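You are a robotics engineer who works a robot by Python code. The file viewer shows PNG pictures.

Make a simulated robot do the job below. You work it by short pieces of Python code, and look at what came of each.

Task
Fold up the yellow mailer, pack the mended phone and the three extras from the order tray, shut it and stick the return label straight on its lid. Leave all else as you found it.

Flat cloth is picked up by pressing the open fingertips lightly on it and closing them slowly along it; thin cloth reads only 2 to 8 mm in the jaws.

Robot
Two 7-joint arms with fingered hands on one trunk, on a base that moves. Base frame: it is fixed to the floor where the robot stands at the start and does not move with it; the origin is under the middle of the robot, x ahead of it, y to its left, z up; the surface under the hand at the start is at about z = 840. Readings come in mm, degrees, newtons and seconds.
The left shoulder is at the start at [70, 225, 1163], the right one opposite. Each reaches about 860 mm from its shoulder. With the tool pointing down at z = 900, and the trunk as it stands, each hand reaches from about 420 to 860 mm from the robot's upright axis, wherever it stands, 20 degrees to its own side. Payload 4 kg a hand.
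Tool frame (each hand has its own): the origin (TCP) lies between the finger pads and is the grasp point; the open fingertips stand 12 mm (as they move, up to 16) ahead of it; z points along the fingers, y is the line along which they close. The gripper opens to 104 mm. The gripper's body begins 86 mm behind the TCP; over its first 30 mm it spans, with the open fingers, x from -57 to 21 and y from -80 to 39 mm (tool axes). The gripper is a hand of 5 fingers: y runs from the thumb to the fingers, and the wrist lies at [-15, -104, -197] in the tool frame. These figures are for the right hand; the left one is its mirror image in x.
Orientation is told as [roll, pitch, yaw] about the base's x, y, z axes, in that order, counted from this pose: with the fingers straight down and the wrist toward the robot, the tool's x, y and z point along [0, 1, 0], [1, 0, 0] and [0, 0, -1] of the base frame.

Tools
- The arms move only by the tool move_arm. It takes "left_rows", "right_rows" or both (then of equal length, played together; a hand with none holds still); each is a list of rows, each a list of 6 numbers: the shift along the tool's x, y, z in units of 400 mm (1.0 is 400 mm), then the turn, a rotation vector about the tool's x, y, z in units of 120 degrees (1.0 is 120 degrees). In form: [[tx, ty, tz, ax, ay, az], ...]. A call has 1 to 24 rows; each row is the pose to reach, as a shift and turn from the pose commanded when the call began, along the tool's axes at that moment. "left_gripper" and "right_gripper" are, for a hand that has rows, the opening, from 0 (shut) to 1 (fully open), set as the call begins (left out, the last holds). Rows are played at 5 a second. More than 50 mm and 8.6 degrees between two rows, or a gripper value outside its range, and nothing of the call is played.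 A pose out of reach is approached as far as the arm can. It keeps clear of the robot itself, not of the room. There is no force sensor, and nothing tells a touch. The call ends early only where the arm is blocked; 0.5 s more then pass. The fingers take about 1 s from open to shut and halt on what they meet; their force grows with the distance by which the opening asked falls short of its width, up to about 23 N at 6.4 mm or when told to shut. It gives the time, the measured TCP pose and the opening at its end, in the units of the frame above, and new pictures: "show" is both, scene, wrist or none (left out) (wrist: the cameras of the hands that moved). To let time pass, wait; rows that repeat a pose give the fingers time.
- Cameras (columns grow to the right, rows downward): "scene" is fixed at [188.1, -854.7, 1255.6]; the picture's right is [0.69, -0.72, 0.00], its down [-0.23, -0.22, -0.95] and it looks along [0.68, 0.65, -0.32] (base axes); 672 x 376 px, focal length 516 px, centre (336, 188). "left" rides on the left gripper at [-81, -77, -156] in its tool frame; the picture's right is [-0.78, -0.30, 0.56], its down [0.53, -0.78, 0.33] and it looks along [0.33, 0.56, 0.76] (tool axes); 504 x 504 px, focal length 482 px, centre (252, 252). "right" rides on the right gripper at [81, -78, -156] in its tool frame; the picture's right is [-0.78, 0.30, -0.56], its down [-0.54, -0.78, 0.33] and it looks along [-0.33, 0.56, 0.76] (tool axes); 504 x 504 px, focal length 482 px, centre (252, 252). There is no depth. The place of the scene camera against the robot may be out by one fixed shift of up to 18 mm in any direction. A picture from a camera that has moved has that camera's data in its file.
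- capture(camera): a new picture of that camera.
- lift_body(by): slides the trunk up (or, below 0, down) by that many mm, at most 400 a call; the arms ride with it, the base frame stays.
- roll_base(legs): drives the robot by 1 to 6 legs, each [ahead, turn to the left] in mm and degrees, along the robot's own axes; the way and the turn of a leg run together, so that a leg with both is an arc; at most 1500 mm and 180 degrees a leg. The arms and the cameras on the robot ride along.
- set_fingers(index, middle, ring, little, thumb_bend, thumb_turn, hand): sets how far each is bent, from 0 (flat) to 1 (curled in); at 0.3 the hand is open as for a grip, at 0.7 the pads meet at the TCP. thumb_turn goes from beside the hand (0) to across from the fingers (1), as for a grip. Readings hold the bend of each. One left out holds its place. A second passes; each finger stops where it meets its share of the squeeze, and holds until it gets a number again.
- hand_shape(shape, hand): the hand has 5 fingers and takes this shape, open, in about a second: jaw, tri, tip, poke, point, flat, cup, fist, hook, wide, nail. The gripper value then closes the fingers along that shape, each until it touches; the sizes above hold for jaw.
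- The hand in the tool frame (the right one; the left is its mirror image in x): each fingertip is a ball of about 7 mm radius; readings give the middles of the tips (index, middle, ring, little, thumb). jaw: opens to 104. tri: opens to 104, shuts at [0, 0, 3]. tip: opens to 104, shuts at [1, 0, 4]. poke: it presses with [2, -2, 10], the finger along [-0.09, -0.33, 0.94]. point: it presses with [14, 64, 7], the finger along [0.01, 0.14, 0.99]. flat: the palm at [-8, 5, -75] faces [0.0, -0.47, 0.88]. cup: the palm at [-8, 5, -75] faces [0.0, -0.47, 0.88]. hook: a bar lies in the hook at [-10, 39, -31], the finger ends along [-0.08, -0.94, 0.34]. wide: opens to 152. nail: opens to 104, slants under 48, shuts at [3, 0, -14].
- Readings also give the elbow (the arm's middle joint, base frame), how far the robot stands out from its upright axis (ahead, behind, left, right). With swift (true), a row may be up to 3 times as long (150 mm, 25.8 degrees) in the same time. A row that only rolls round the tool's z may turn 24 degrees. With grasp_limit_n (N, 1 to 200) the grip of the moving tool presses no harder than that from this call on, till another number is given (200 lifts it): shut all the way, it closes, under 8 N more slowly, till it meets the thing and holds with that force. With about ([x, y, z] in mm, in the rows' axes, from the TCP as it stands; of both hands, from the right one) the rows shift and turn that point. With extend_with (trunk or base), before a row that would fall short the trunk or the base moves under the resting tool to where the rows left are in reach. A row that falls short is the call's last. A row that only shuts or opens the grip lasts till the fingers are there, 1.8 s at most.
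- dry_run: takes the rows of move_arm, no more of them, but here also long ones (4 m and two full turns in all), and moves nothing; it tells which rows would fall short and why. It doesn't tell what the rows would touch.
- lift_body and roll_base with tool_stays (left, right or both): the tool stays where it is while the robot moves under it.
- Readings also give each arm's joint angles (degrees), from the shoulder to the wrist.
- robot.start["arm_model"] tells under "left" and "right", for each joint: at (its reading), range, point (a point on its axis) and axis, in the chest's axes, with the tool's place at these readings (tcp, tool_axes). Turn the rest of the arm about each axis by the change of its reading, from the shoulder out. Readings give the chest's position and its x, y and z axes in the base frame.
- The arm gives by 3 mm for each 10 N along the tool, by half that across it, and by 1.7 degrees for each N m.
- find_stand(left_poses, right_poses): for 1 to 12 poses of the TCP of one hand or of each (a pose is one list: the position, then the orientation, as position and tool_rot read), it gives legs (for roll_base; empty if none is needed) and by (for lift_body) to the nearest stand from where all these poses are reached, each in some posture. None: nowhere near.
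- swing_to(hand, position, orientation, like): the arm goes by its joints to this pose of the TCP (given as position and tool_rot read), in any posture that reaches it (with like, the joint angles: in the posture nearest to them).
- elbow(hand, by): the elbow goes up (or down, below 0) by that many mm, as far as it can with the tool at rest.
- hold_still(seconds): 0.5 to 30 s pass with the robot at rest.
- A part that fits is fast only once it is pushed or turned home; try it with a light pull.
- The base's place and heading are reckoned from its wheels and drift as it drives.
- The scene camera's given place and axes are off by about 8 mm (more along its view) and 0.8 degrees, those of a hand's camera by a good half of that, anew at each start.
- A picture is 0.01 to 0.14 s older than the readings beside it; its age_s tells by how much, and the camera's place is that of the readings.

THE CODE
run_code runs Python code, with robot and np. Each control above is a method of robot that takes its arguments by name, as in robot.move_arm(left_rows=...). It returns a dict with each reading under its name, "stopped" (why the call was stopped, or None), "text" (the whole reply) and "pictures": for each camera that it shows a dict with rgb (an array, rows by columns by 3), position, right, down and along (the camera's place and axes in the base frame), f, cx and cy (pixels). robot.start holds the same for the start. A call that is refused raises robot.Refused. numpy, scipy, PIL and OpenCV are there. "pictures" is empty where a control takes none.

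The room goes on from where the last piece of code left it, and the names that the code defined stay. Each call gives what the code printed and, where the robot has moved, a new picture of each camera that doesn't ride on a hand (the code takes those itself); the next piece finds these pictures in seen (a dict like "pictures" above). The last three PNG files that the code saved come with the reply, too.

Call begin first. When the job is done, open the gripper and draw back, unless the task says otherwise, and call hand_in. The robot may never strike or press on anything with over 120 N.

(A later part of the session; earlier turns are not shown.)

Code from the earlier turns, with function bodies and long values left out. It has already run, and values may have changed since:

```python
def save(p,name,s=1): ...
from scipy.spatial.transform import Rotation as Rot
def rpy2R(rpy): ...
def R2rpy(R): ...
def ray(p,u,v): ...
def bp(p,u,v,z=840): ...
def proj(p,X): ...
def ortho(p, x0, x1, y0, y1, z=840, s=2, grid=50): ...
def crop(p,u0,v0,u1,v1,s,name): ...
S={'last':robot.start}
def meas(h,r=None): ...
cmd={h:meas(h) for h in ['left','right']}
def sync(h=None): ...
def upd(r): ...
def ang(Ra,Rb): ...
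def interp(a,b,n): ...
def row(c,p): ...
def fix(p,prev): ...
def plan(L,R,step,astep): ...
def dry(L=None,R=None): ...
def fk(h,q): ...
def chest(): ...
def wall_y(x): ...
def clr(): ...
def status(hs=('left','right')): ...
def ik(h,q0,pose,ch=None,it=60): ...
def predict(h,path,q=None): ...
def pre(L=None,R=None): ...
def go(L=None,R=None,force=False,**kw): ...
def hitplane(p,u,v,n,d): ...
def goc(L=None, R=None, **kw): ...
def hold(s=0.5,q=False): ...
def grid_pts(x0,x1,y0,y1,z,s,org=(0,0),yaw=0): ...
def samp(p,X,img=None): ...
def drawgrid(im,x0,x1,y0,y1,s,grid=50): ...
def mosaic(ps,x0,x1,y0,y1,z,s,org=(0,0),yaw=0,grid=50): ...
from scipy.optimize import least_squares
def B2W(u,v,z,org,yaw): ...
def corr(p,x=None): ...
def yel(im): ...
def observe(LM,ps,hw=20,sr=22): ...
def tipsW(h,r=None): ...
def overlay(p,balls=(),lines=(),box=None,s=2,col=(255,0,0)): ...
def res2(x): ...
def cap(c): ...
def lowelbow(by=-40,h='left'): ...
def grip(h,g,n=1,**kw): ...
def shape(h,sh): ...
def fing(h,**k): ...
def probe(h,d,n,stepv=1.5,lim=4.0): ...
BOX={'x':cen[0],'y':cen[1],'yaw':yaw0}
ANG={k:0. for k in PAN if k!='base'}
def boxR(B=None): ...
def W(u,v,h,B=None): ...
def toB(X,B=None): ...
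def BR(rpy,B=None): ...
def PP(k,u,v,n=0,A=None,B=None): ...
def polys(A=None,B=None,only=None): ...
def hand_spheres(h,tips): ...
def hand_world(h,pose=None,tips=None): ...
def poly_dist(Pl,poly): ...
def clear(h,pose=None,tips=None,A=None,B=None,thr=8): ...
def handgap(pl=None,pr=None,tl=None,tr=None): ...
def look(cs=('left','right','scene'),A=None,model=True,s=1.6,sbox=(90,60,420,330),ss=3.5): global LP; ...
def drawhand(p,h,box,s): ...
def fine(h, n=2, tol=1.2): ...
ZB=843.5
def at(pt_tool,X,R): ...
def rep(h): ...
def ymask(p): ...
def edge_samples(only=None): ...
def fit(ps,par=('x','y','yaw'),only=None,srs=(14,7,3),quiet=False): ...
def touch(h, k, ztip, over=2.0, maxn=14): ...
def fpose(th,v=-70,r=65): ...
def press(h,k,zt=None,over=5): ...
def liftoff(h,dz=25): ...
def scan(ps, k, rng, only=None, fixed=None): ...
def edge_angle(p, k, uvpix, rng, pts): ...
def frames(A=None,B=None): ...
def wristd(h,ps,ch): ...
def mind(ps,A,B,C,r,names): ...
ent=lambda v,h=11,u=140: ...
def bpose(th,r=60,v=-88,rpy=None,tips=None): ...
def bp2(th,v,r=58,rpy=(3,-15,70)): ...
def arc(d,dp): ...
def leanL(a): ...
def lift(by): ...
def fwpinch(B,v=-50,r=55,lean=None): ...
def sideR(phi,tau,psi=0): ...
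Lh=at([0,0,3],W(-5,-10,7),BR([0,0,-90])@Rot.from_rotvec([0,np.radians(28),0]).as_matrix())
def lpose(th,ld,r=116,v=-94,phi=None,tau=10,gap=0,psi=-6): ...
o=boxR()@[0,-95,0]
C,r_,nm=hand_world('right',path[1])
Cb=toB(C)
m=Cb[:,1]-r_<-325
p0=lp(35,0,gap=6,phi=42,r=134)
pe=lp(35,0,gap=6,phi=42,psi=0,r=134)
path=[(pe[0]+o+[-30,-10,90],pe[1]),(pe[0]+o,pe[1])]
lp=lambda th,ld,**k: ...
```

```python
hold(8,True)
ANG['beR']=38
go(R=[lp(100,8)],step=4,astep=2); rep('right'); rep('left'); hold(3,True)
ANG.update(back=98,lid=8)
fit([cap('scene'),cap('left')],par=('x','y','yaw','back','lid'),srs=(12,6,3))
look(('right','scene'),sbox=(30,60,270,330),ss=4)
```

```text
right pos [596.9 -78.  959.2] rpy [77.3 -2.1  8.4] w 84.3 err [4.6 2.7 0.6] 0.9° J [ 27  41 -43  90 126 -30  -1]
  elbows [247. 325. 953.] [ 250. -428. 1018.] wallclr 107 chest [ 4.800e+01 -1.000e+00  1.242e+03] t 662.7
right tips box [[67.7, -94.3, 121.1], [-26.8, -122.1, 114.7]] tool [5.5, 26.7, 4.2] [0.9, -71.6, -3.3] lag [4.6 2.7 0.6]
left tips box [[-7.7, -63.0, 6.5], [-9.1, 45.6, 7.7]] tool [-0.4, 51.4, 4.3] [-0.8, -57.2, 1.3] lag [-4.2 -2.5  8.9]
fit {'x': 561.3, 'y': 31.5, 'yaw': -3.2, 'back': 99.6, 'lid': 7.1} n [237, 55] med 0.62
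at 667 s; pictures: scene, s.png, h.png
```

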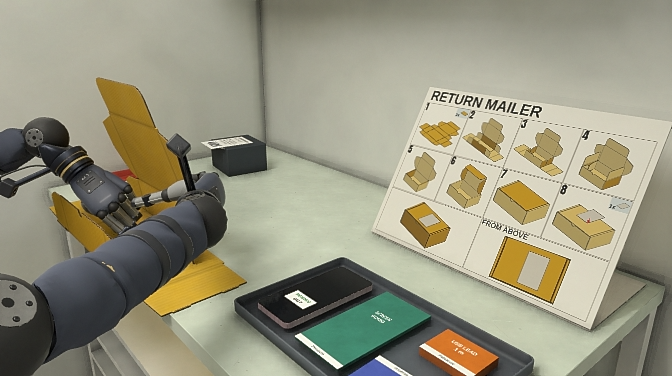

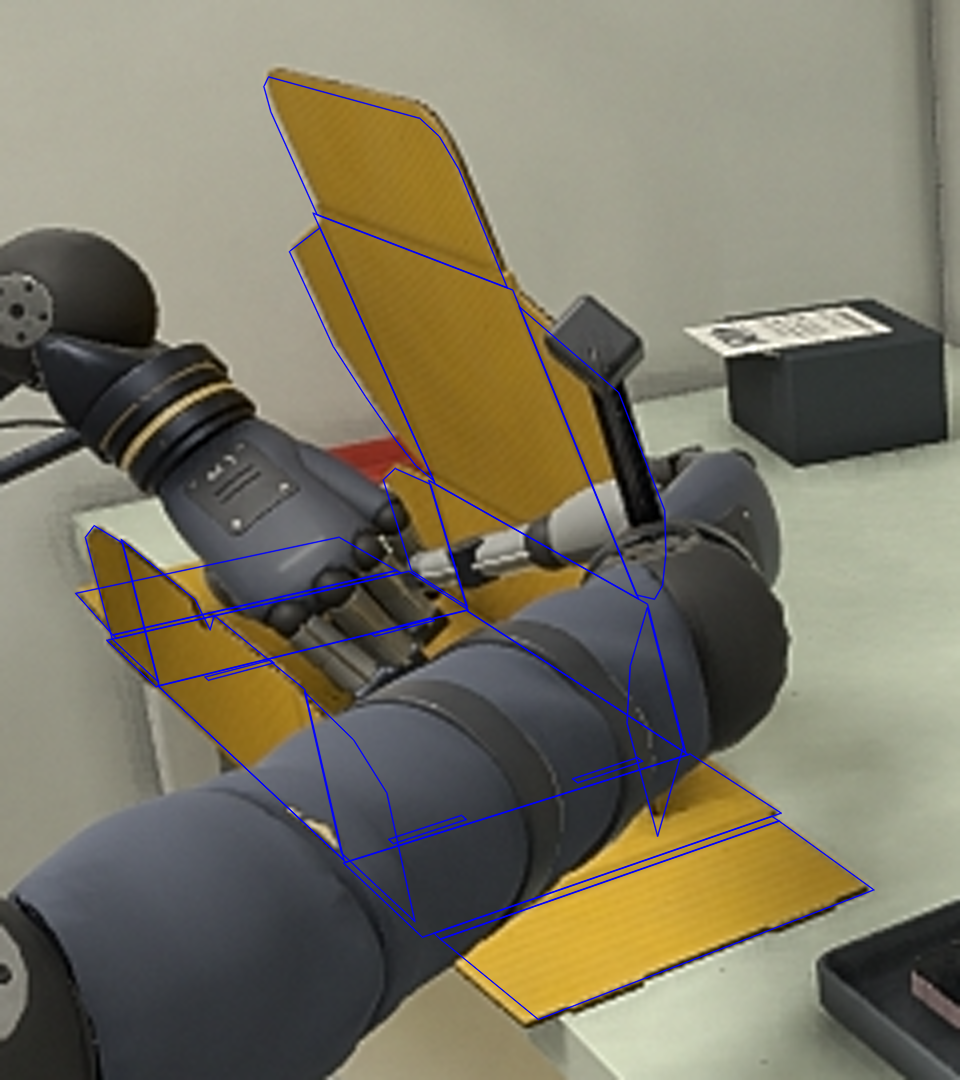

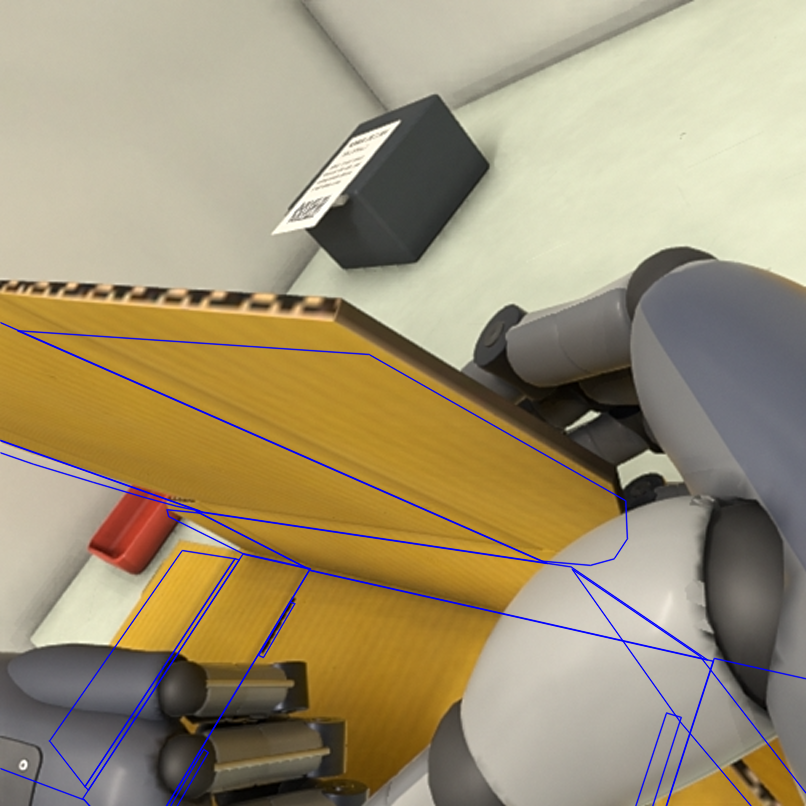

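```python
B0=dict(BOX); BOX.update(x=560,y=29,yaw=-3.1)
hold(5,True)
go(R=[lp(107,8)],step=4,astep=2,quiet=True); rep('right'); rep('left'); hold(4,True)
ANG.update(back=103,lid=9,tilt=3)
fit([cap('scene')],par=('back','lid','tilt'),srs=(12,6,3))
print(clear('left',thr=20),handgap())
look(('right','scene'),sbox=(30,60,270,330),ss=4)
```

```text
right tips box [[51.8, -96.0, 119.7], [-39.9, -122.7, 106.8]] tool [4.7, 24.4, 4.2] [0.9, -71.6, -3.3] lag [5.  1.7 2.3]
left tips box [[-9.6, -62.3, 8.8], [-12.2, 44.7, 8.2]] tool [0.1, 50.0, 4.6] [-2.4, -57.0, 1.0] lag [-6.2 -3.  10.6]
fit {'back': 115.1, 'lid': -6.3, 'tilt': -1.1} n [234] med 0.95
{'base': ('t3', 1.3), 'front': ('t1', 9.6), 'table': ('t3', 3.6)} (64, 'i1', 't3')
at 680 s; pictures: scene, s.png, h.png
```

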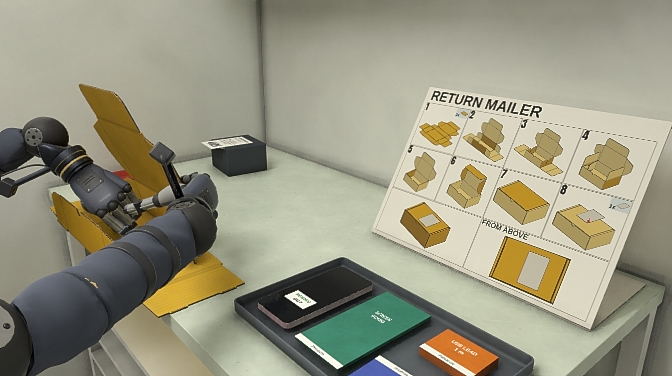

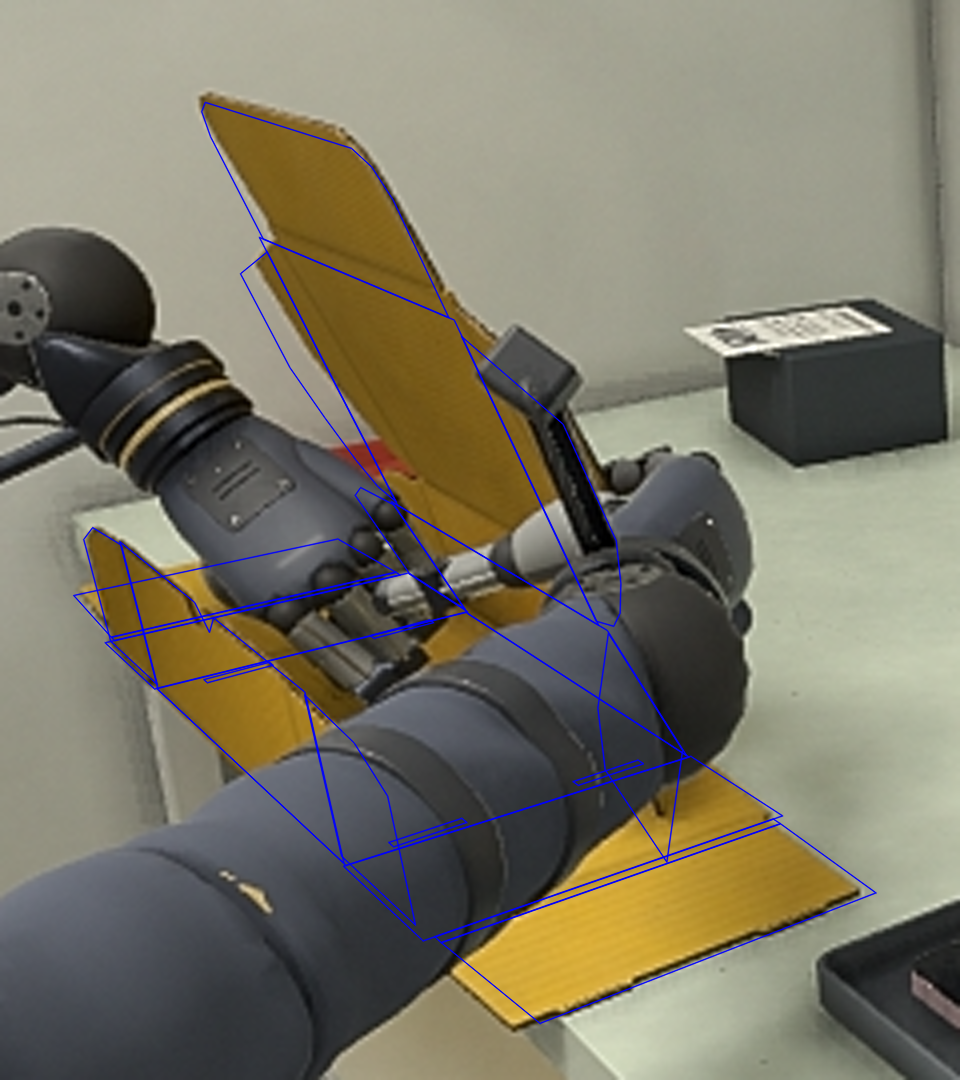

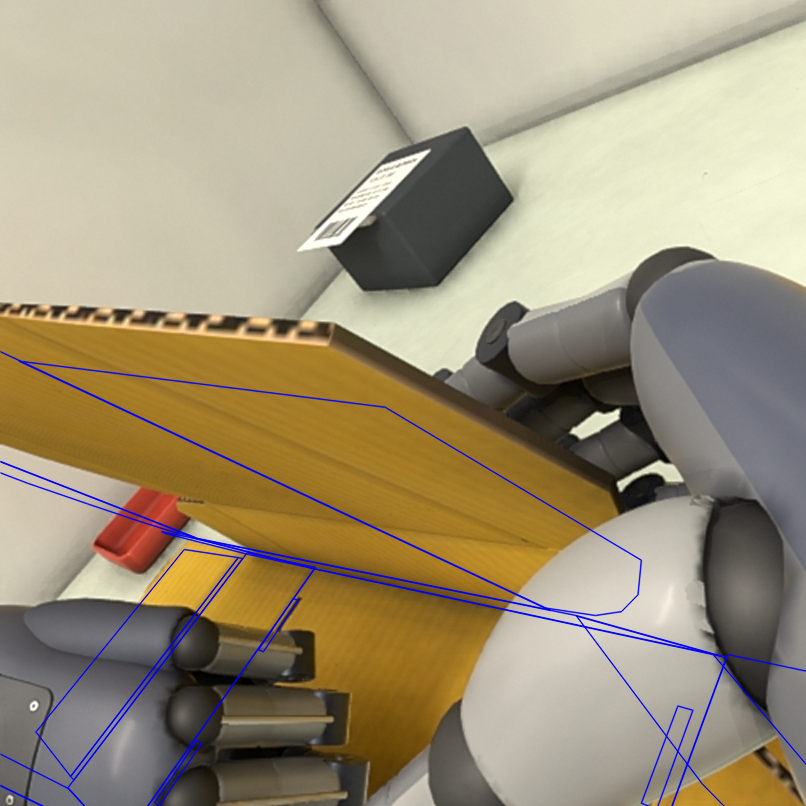

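```python
_frames=frames
def frames(A=None,B=None):
    F=_frames(A,B); A2={**ANG,**(A or {})}
    if A2.get('roll',0) or A2.get('dz',0):
        Rb,tb=F['base']; Rr=Rot.from_rotvec(Rb[:,0]*np.radians(A2.get('roll',0))).as_matrix()
        F={k:(Rr@R,tb+Rr@(t-tb)+[0,0,A2.get('dz',0)]) for k,(R,t) in F.items()}
    return F
ANG['roll']=0.; ANG['dz']=0.
def mfit(obs,par,prior=0.02,apply=True):
    def unpack(x):
        B=dict(BOX);A=dict(ANG)
        for k,v in zip(par,x): (B if k in B else A)[k]=v
        return A,B
    x0=np.array([BOX[k] if k in BOX else ANG[k] for k in par],float)
    def f(x):
        A,B=unpack(x); return np.concatenate([proj(p,PP(k,u,v,0,A,B))-px for p,k,u,v,px in obs]+[(x-x0)*prior])
    s=least_squares(f,x0); print(dict(zip(par,s.x.round(1).tolist())),'res',s.fun[:2*len(obs)].round(1))
    if apply: A,B=unpack(s.x); ANG.update(A); BOX.update(B)
ANG.update(back=103,lid=10,tilt=0)
sp=LP['scene']; rp=LP['right']; S_=lambda a,b:np.array([30+(a+.5)/4-.5,60+(b+.5)/4-.5]); H_=lambda a,b:np.array([a/1.6,b/1.6])
mfit([(sp,'lid',303.5,107,S_(270,228)),(sp,'lid',303.5,-107,S_(448,292)),(sp,'wingL',272,174.5,S_(257,262)),(sp,'inR',70,-276.5,S_(858,892)),(sp,'inR',-70,-276.5,S_(513,1027)),(sp,'feL',-135,187,S_(84,541)),(sp,'tuck',372,88,S_(203,96)),
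      (rp,'lid',153,-107,H_(552,550)),(rp,'lid',153,110,H_(215,512)),(rp,'wingR',272,-174.5,H_(332,345))],('x','y','yaw','back','lid','tilt','roll','dz','sideR','wingR','tuck'),prior=0.15,apply=False)
```

```text
{'x': 555.1, 'y': 26.3, 'yaw': -4.1, 'back': 101.4, 'lid': 11.4, 'tilt': -1.6, 'roll': -1.7, 'dz': 2.4, 'sideR': -2.1, 'wingR': 2.3, 'tuck': -0.6} res [ 0.3  1.2  1.8  1.8  0.4  2.3  0.6  1.   0.4 -1.  -0.6  1.   0.8  1.7
  0.6  0.9 -2.6 -2.4 -0.4 -0.2]
at 680 s; pictures: none, as the robot has not moved
```

```python
BOX.update(x=556,y=27,yaw=-3.6)
go(R=[lp(109,14)],step=3,astep=2,quiet=True); rep('right'); rep('left'); hold(3,True)
ANG.update(back=105,lid=14,tilt=0,roll=-2,dz=3)
print(clear('left',thr=20),handgap())
look(('right','scene'),sbox=(30,60,270,330),ss=4)
```

```text
right tips box [[43.3, -94.9, 119.9], [-49.5, -123.2, 98.3]] tool [6.1, 26.9, 4.1] [0.7, -72.0, -4.3] lag [4.5 2.  0.7]
left tips box [[-5.0, -62.2, 13.4], [-7.8, 45.5, 11.2]] tool [-0.3, 51.8, 4.0] [-2.3, -55.9, 1.5] lag [-5.5 -3.3 14.4]
{'base': ('i3', -2.1), 'front': ('t1', 13.4), 'table': ('t3', 4.1)} (63, 'i1', 't3')
at 687 s; pictures: scene, s.png, h.png
```

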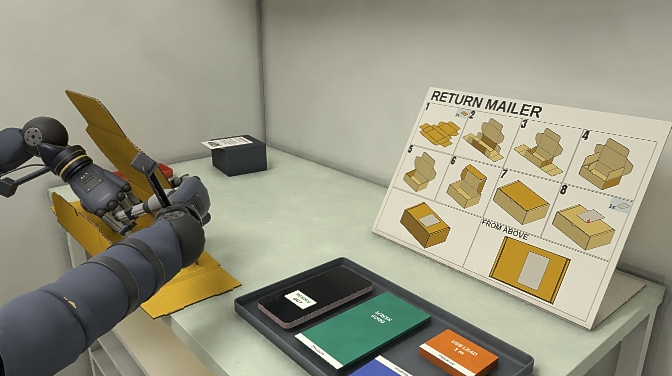

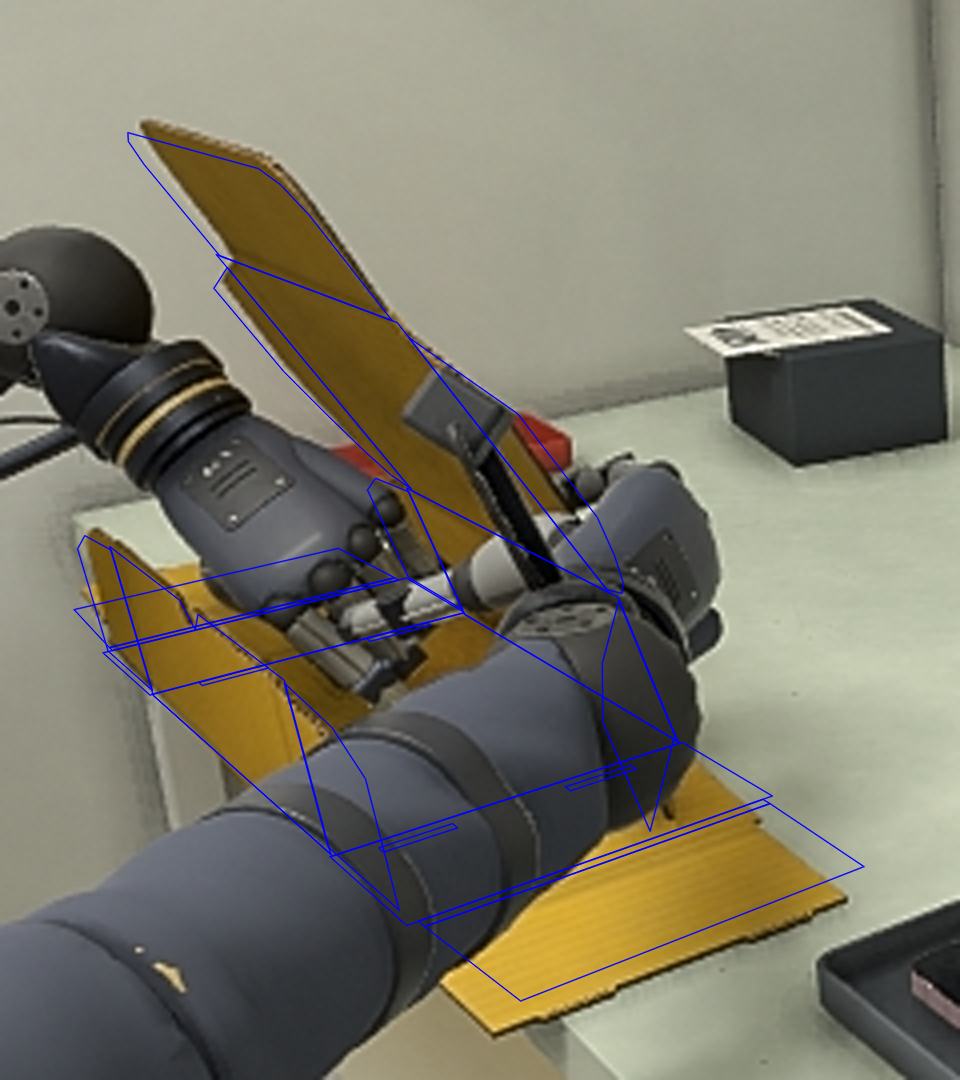

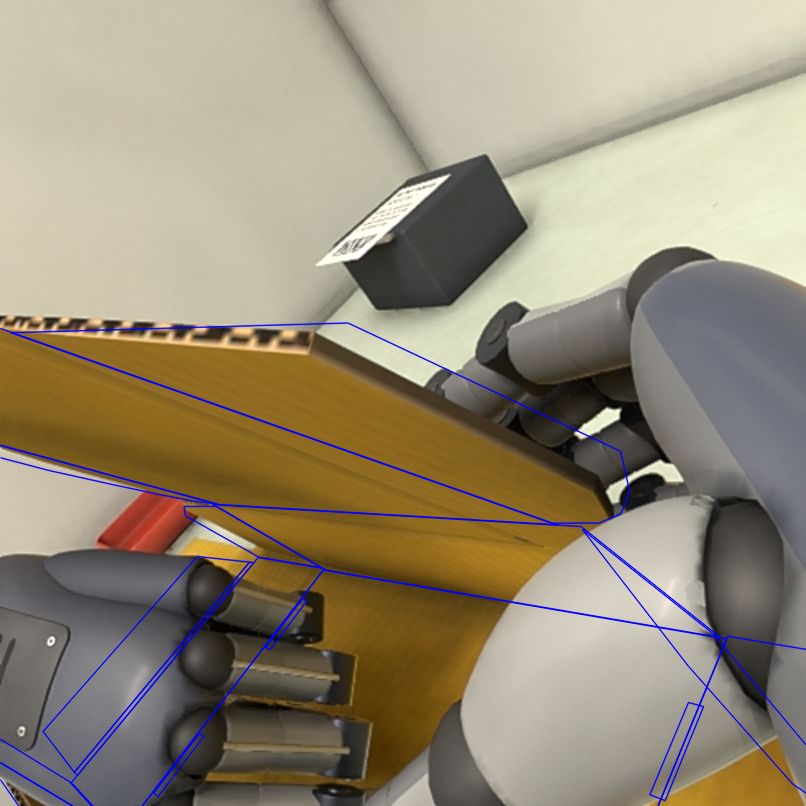

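```python
hold(25,True); rep('left')
go(R=[lp(104,10),lp(96,6),lp(88,2),lp(80,0),lp(72,-2)],step=8,astep=4,quiet=True); rep('left')
p0=cmd['right']; go(R=[(p0[0]+boxR()@[0,-105,0],None)],step=25,quiet=True)
go(R=([560,-290,1040],[20,0,30]))
ANG.update(back=83,lid=0,tilt=0,roll=0,dz=0,wingR=4)
fit([cap('scene'),cap('left'),cap('right')],par=('x','y','yaw','back','lid'),srs=(20,10,5,3))
look(sbox=(0,30,330,360),ss=3)
```

```text
left tips box [[-2.3, -61.6, 7.0], [-6.5, 45.0, 7.6]] tool [0.3, 50.8, 4.4] [-2.3, -55.9, 1.5] lag [-3.9 -3.9  9.4]
left tips box [[-2.2, -61.2, 6.3], [-6.5, 45.5, 7.3]] tool [0.3, 50.8, 4.4] [-2.3, -55.9, 1.5] lag [-3.8 -3.5  8.9]
right pos [ 560.3 -287.9 1038.7] rpy [19.6 -0.2 30.1] w 83.8 err [ 0.3  2.1 -1.3] 0.5° J [ 56  70 -52 102 100 -61   0]
  elbows [250. 322. 955.] [ 226. -530. 1180.] wallclr 109 chest [  48.   -0. 1241.] t 722.2
fit {'x': 556.6, 'y': 28.2, 'yaw': -5.3, 'back': 72.3, 'lid': 12.5} n [217, 48, 36] med 0.50
at 724 s; pictures: scene, s.png, h.png
```

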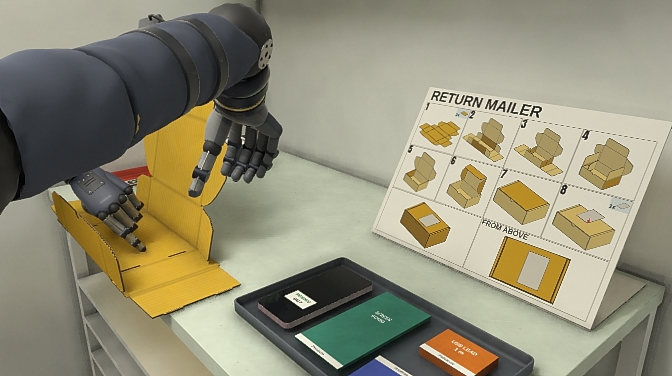

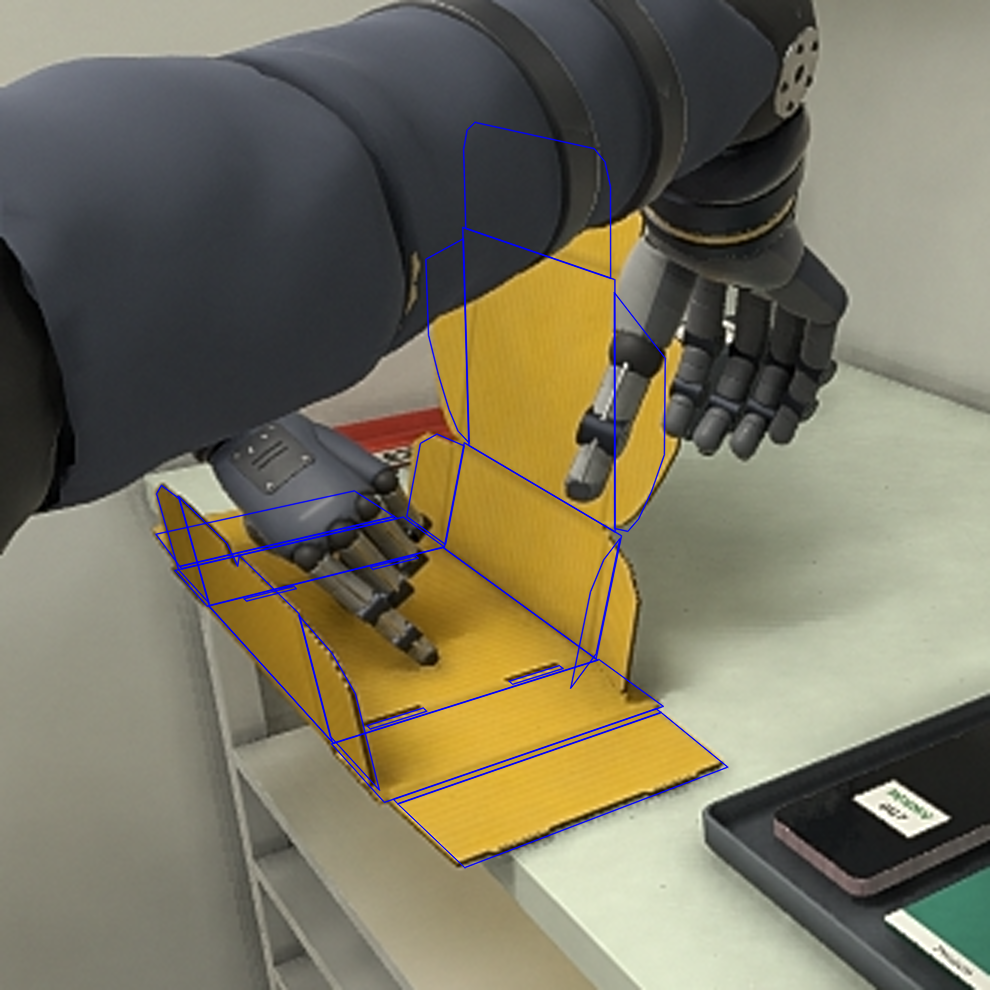

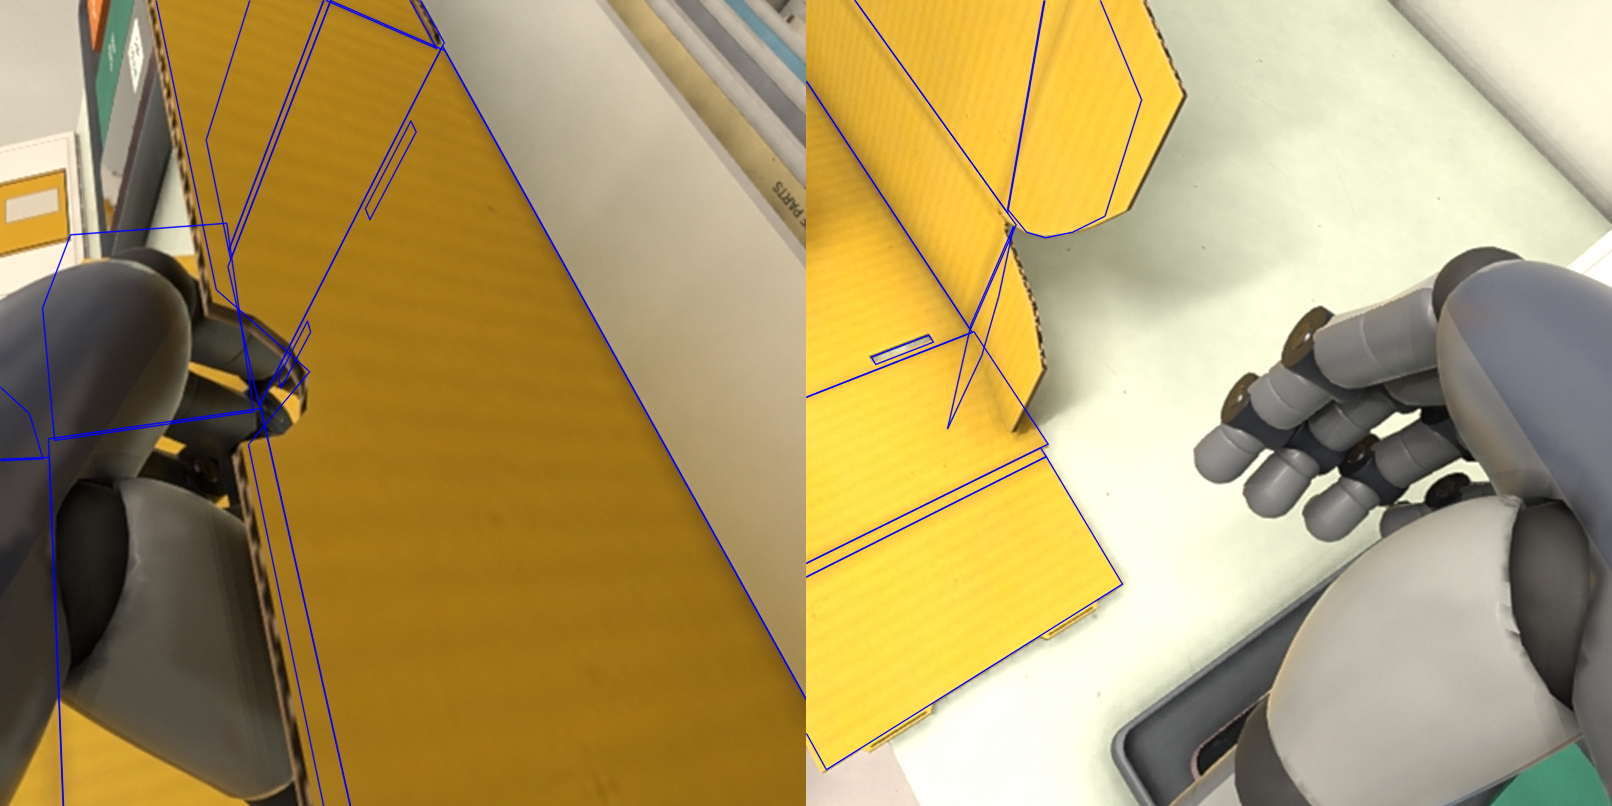

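```python
ANG.update(back=74,lid=3,beR=13,front=84)
go(R=([470,-330,1000],[0,-15,55]))
a,b=cap('scene'),cap('right')
fit([a,b],par=('x','y','yaw','back','lid','beR','front','wingR','tuck'),srs=(10,5,3))
look(('right','scene'),sbox=(0,30,330,360),ss=3)
```

```text
right pos [ 468.3 -328.1 1001.9] rpy [ -0.3 -14.8  55. ] w 83.8 err [-1.7  1.9  1.9] 0.4° J [ 37  96 -55 117 134 -34 -64]
  elbows [250. 322. 955.] [ 116. -556. 1266.] wallclr 109 chest [  48.   -0. 1241.] t 727.5
fit {'x': 554.1, 'y': 27.6, 'yaw': -5.5, 'back': 74.4, 'lid': 1.8, 'beR': 12.0, 'front': 87.2, 'wingR': -0.4, 'tuck': 1.6} n [269, 169] med 0.50
at 729 s; pictures: scene, s.png, h.png
```

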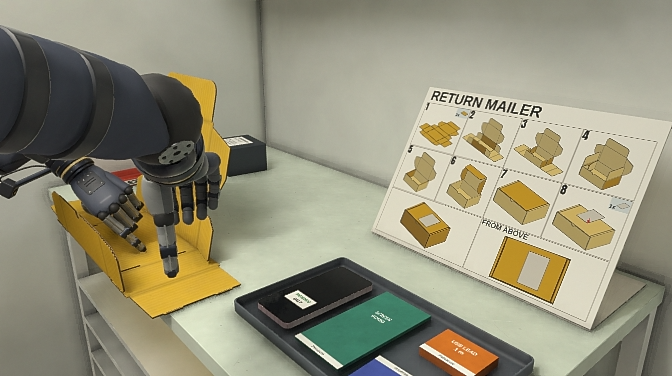

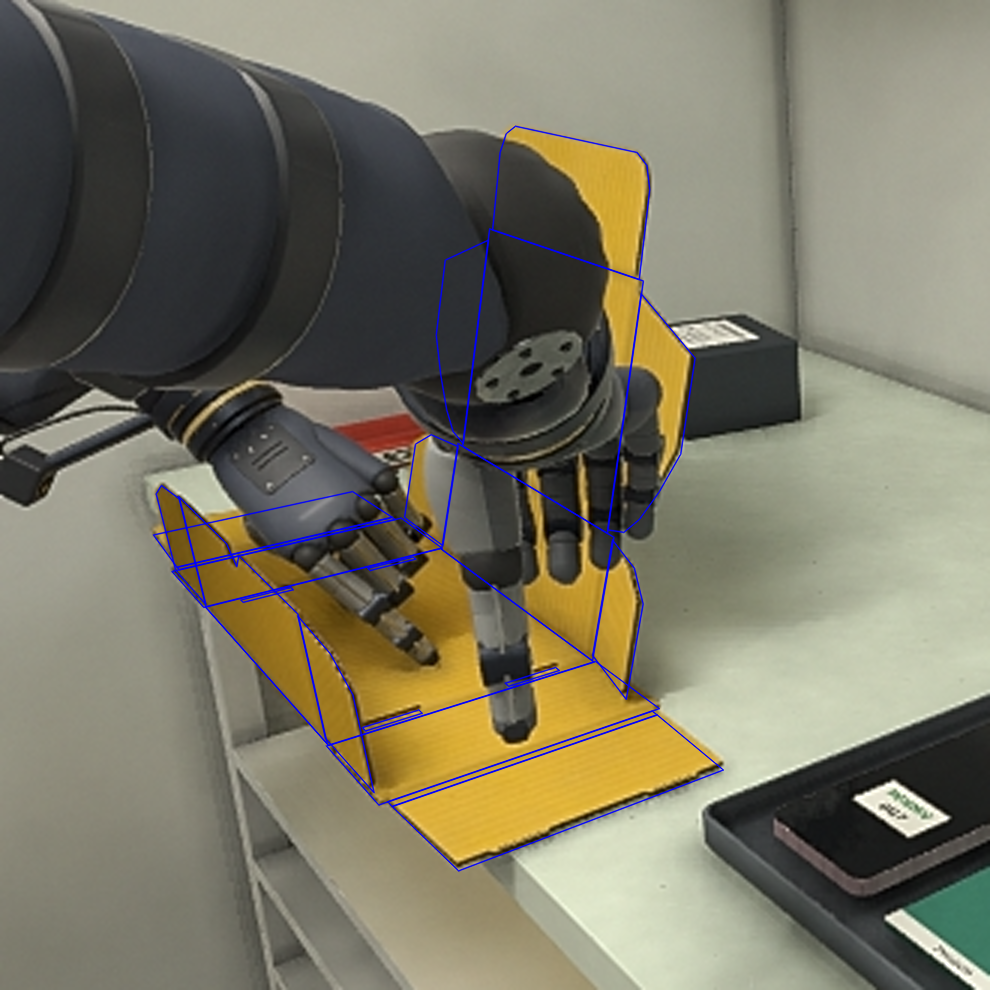

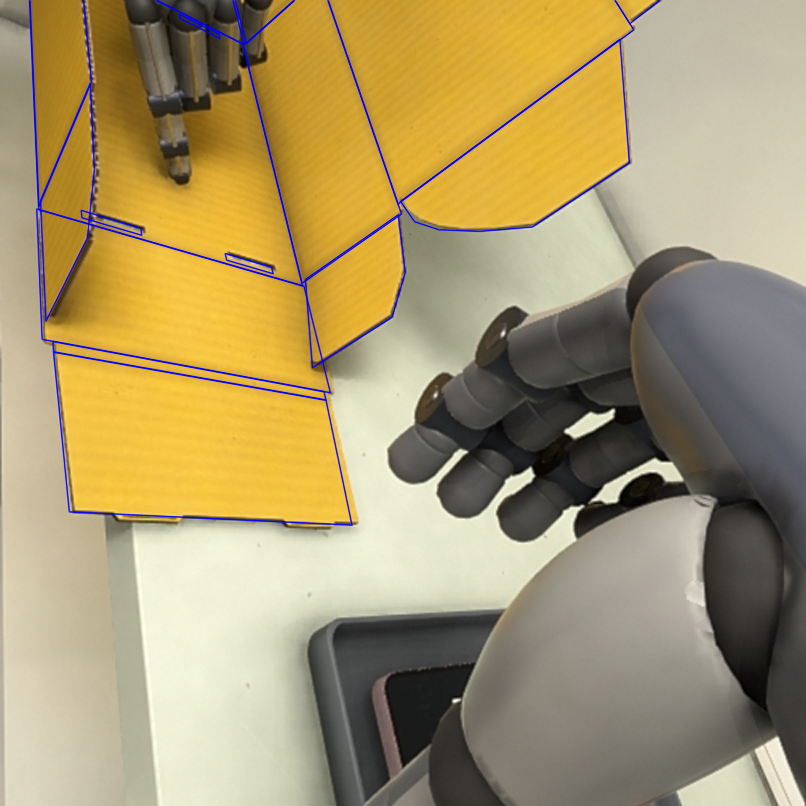

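```python
liftoff('left',20)
Lh=at([0,0,3],W(9,-10,7),BR([0,0,-90])@Rot.from_rotvec([0,np.radians(37),0]).as_matrix())
lp=lambda th,ld,**k: lpose(th,ld,**{'r':116,'psi':12,'tau':12,'v':-95,**k})
A={'back':116,'lid':9}; print(clear('left',Lh,A=A,thr=20),handgap(Lh,lp(116,9)),clear('right',lp(116,9),A=A,thr=20)); pre(L=Lh)
go(L=(Lh[0]+[0,0,10],Lh[1]),step=10); press('left',0,ZB+7,over=7)
p0=lp(74,2,gap=9); o=boxR()@[0,-100,0]
go(R=[(p0[0]+o+[-10,0,30],p0[1]),(p0[0]+o,p0[1])]); fine('right'); go(R=p0,step=15,quiet=True)
go(R=[lp(82,4),lp(92,7),lp(100,8)],step=6,astep=3,quiet=True); hold(4,True)
go(R=[lp(108,8)],step=5,astep=3,quiet=True); hold(5,True)
go(R=[lp(115,9)],step=4,astep=3,quiet=True); hold(3,True); rep('right'); rep('left')
ANG.update(back=114,lid=9,beR=8)
look(('right','scene'),sbox=(30,60,270,330),ss=4)
```

```text
{'base': ('i3', -2.2), 'front': ('t1', 8.0), 'back': ('l1', 16.5), 'lid': ('wrist', 7.5), 'tuck': ('wrist', 5.7), 'wingL': ('wrist', 13.3), 'table': ('i3', 0.8)} (60, 'palm', 'i3') {'front': ('t3', 16.5), 'back': ('l3', -1.5), 'lid': ('r3', -4.2), 'feR': ('t2', 15.8), 'beR': ('l3', -2.3), 'wingR': ('r3', -4.0)}
pred left J [ 18.  21. -38. 106.  41. -58. -68.] maxerr 0.0 elbow [235. 328. 949.] minwallclr 105
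left pos [557.4  16.5 866.2] rpy [ 36.6   0.2 -95.5] w 96.6 err [-2.9 -0.5  3.3] 0.4° J [ 19  21 -38 108  41 -60 -66]
  elbows [241. 330. 950.] [ 115. -552. 1262.] wallclr 103 chest [  49.    0. 1241.] t 732.3
left tips box [[6.2, -69.3, 5.8], [5.4, 49.3, 6.7]] tool [0.9, 58.4, 2.5] [0.8, -60.2, 1.4] lag [-3.3 -0.6  3.7]
right pos [ 634.2 -186.3  954.1] rpy [82.  21.7  6.9] w 83.8 err [-0.8  0.4 -1.7] 0.5° J [ 43  50 -58  74 142 -44  13]
  elbows [235. 329. 950.] [ 276. -472. 1086.] wallclr 105 chest [  48.   -0. 1242.] t 738.6
right tips box [[33.0, -93.9, 110.9], [-59.5, -123.5, 89.5]] tool [6.1, 26.9, 4.1] [0.7, -72.0, -4.3] lag [-1.   1.1  0.1]
left tips box [[5.0, -61.4, 7.7], [3.9, 45.7, 8.4]] tool [-0.7, 49.9, 3.4] [-1.1, -57.2, 1.1] lag [-3.5 -1.2  6.8]
at 761 s; pictures: scene, s.png, h.png
```

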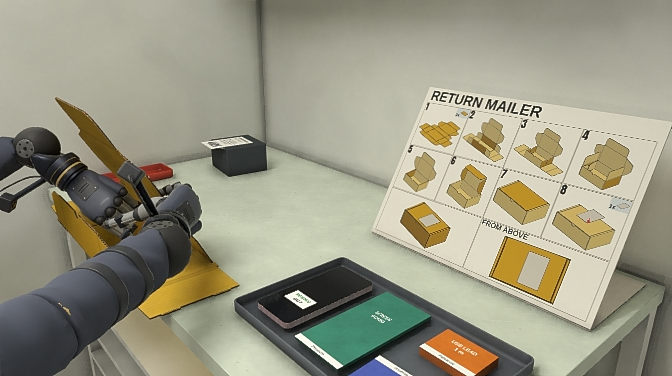

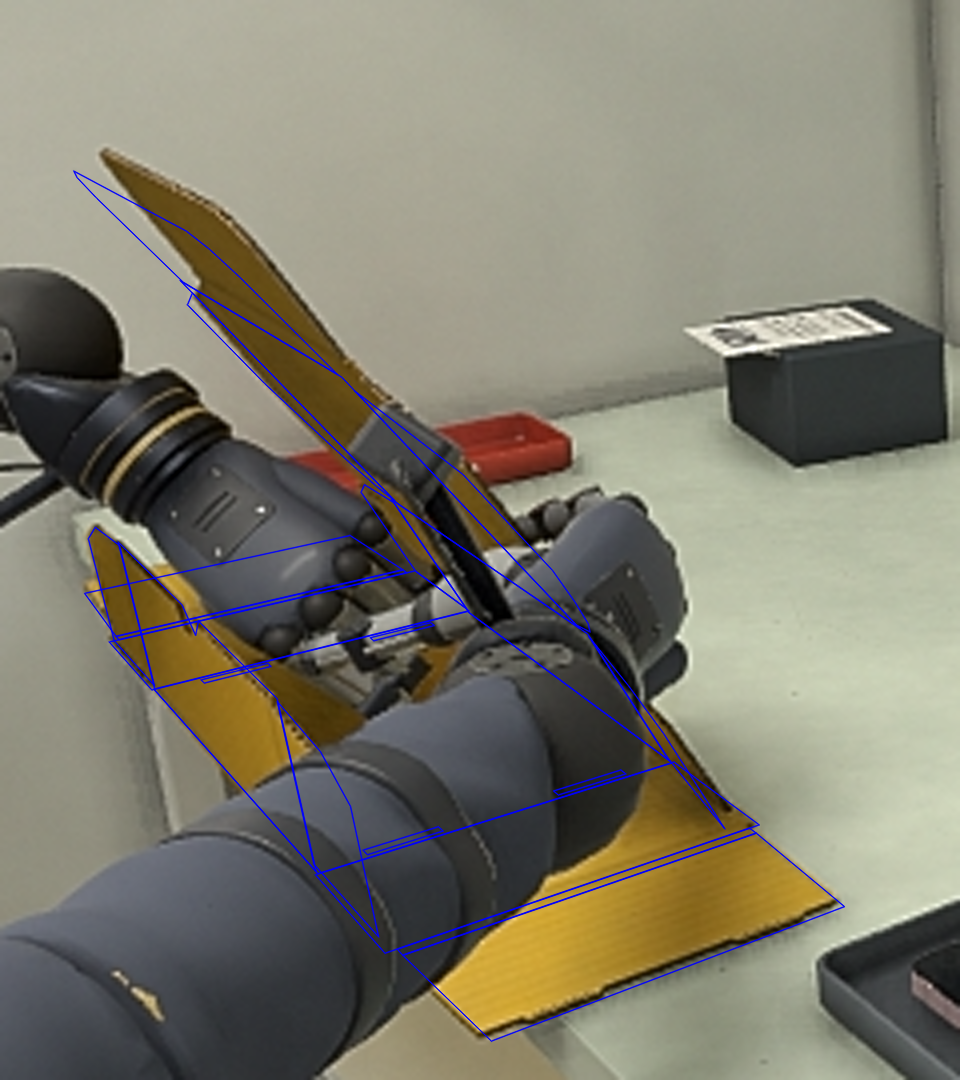

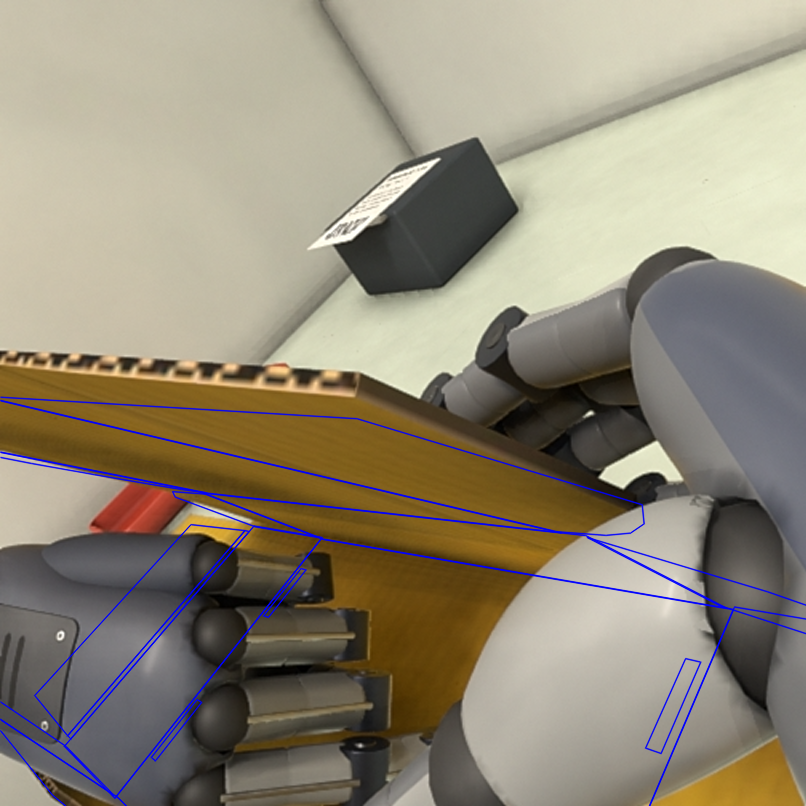

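```python
go(R=[lp(118,9)],step=4,astep=3,quiet=True); hold(30,True)
go(R=[lp(110,7),lp(100,4),lp(90,1),lp(80,0)],step=8,astep=4,quiet=True)
p0=cmd['right']; go(R=[(p0[0]+boxR()@[0,-105,0],None)],step=25,quiet=True)
go(R=([450,-340,980],[0,-20,55]))
ANG.update(back=87,lid=2,beR=6)
fit([cap('scene'),cap('right')],par=('x','y','yaw','back','lid','beR','front','wingR','tuck'),srs=(14,7,3))
look(('right','scene'),sbox=(0,30,330,360),ss=3)
```

```text
right pos [ 449.1 -337.7  980.1] rpy [ -0.1 -20.3  55.1] w 83.5 err [-0.9  2.3  0.1] 0.3° J [ 27 100 -56 115 161 -30 -95]
  elbows [234. 329. 952.] [ 109. -554. 1287.] wallclr 104 chest [  47.   -2. 1245.] t 801.9
fit {'x': 553.0, 'y': 27.9, 'yaw': -5.8, 'back': 86.8, 'lid': 1.6, 'beR': 5.5, 'front': 86.6, 'wingR': -2.4, 'tuck': 1.5} n [242, 177] med 0.52
at 803 s; pictures: scene, s.png, h.png
```

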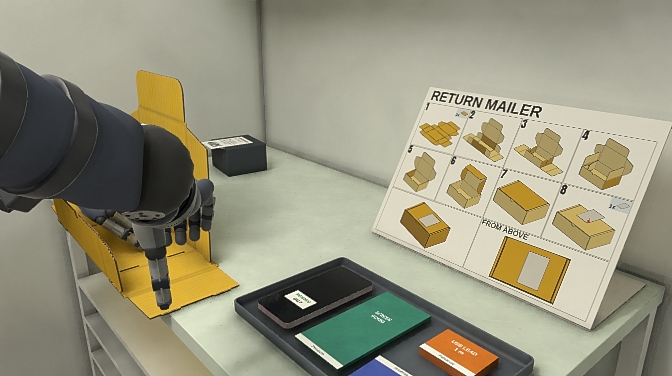

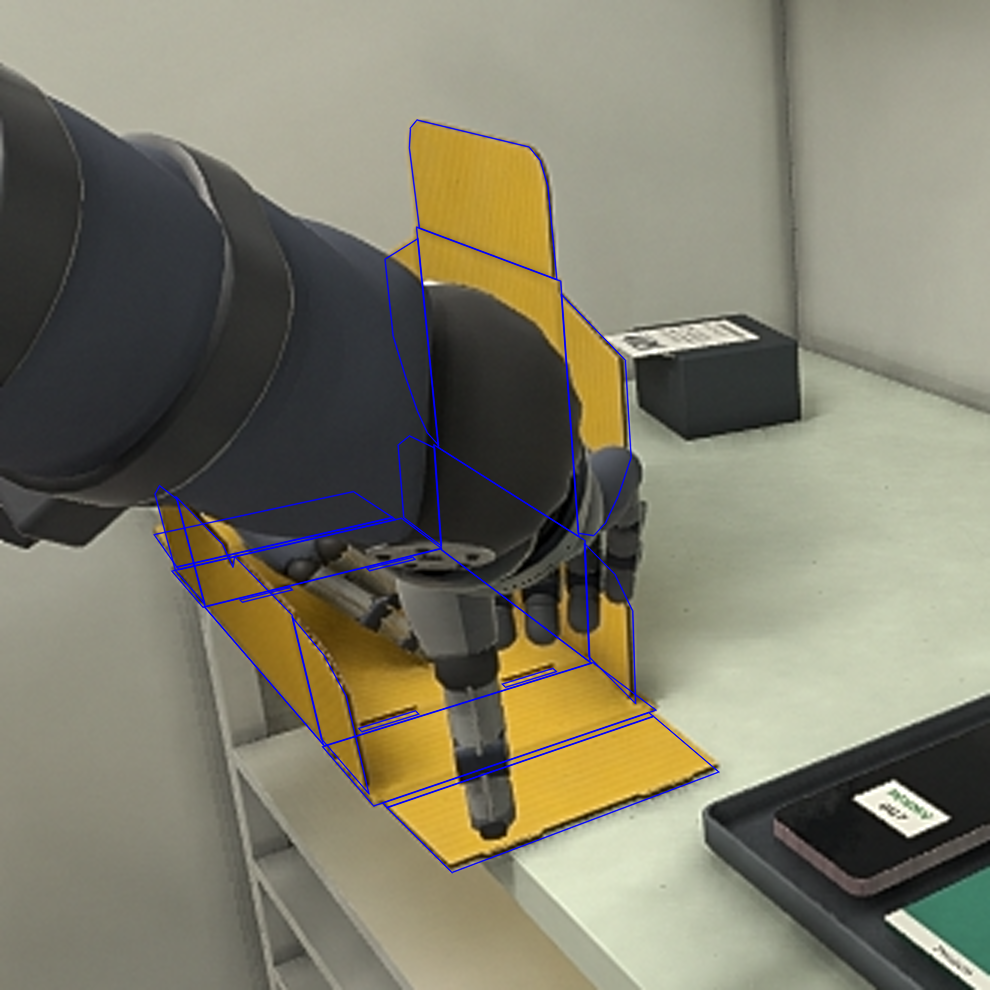

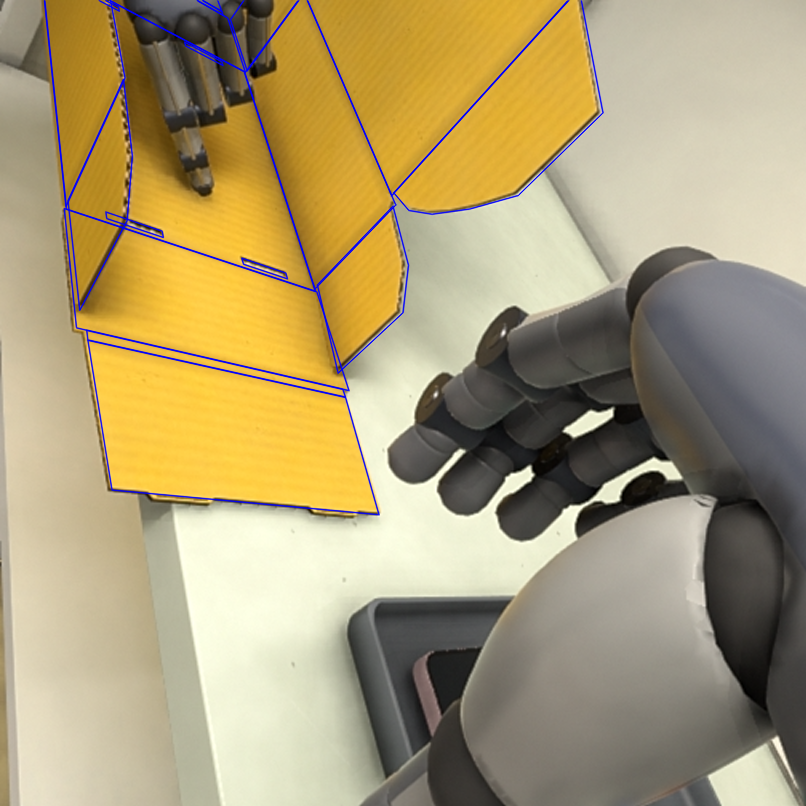

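```python
ANG.update(wingR=0,tuck=1)
go(R=([520,-330,1020],[0,-20,45]))
liftoff('left',22)
def holder(u=0,v=50,lean=10,yaw=-90): return at([0,0,3],W(u,v,7),BR([0,0,yaw])@Rot.from_rotvec([0,np.radians(lean),0]).as_matrix())
Lh=holder(); print(clear('left',Lh,thr=20))
go(L=(Lh[0]+[0,0,12],Lh[1]),step=12,gl=0.87); press('left',0,ZB+7,over=7)
shape('right','point'); hold(0.5,True); PT=np.array(S['last']['right_fingertips']); print(PT)
def epose(k,b,rpy,s=58,t=42,tips=None,gap=0):
    tips=PT if tips is None else tips; sv=1 if k[-1]=='L' else -1; su=1 if k[0]=='b' else -1
    return at(tips[0],PP(k,su*(76.5+t),sv*(114.5+s),-9-gap,{k:b}),BR(rpy))
def fe_rpy(b): return [0,-35,np.interp(b,[0,115],[35,80])]
def be_rpy(b): return [0,-35,np.interp(b,[0,60,115],[88,85,75])]
for b in (0,30,60,90,117):
    ps=epose('feR',b,fe_rpy(b)); print('fe',b,clear('right',ps,A={'feR':b},thr=8),handgap(pr=ps),round(wristd('right',ps,(50,0,1241))))
for b in (5,30,60,90,117):
    ps=epose('beR',b,be_rpy(b)); print('be',b,clear('right',ps,A={'beR':b,'feR':88},thr=8),handgap(pr=ps),round(wristd('right',ps,(50,0,1241))))
dry(R=[epose('feR',b,fe_rpy(b)) for b in (0,60,117)]+[epose('beR',b,be_rpy(b)) for b in (5,60,117)]);
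```

```text
right pos [ 521.  -326.9 1018.7] rpy [ -0.1 -19.7  45.2] w 83.5 err [ 1.   3.1 -1.3] 0.4° J [ 22  92 -36 114 127 -28 -50]
  elbows [233. 330. 945.] [ 134. -558. 1243.] wallclr 103 chest [ 4.900e+01 -1.000e+00  1.239e+03] t 807.0
{'base': ('i3', 0.1), 'sideL': ('t3', 3.9), 'table': ('i3', 3.1)}
left pos [554.5  77.1 868.1] rpy [  9.9   0.2 -95.7] w 89.5 err [-3.  -0.6  2.6] 0.2° J [ 31  23 -33  95  64 -82 -62]
  elbows [293. 343. 983.] [ 134. -558. 1243.] wallclr 84 chest [ 5.000e+01 -1.000e+00  1.238e+03] t 810.0
left tips box [[-2.1, -4.9, 3.8], [-2.5, 100.5, 5.6]] tool [0.2, 52.6, 4.6] [0.5, -52.8, 3.0] lag [-3.  -2.   3.9]
[[ 14.   63.3  -0.6]
 [ -9.   -7.6 -57.1]
 [-24.8  -8.4 -62.2]
 [-36.2  -9.7 -65.9]
 [ 18.5  30.8 -26.7]]
fe 0 {'feR': ('i3', 1.0)} (165, 'i1', 'i3') 322
fe 30 {'feR': ('i3', 1.0)} (152, 'i2', 'i3') 358
fe 60 {'feR': ('i3', 1.0)} (129, 'i2', 'i3') 401
fe 90 {'feR': ('i3', 1.0)} (100, 'i2', 'i3') 441
fe 117 {'feR': ('i3', 1.0)} (73, 'i2', 'i3') 469
be 5 {'beR': ('i2', 0.8)} (172, 'i2', 'i3') 599
be 30 {'beR': ('i3', 1.0)} (158, 'i2', 'i3') 571
be 60 {'beR': ('i3', 1.0)} (133, 'i2', 'i3') 541
be 90 {'beR': ('i3', 1.0)} (104, 'i2', 'i3') 506
be 117 {'beR': ('i3', 1.0)} (78, 'i2', 'i3') 488
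every row is in reach
right fingertips at the last pose, as now bent (base frame): [[565.0, -69.0, 889.0], [555.0, -161.0, 895.0], [568.0, -171.0, 898.0], [579.0, -178.0, 900.0], [546.0, -107.0, 891.0]]
at 814 s; pictures: scene
```

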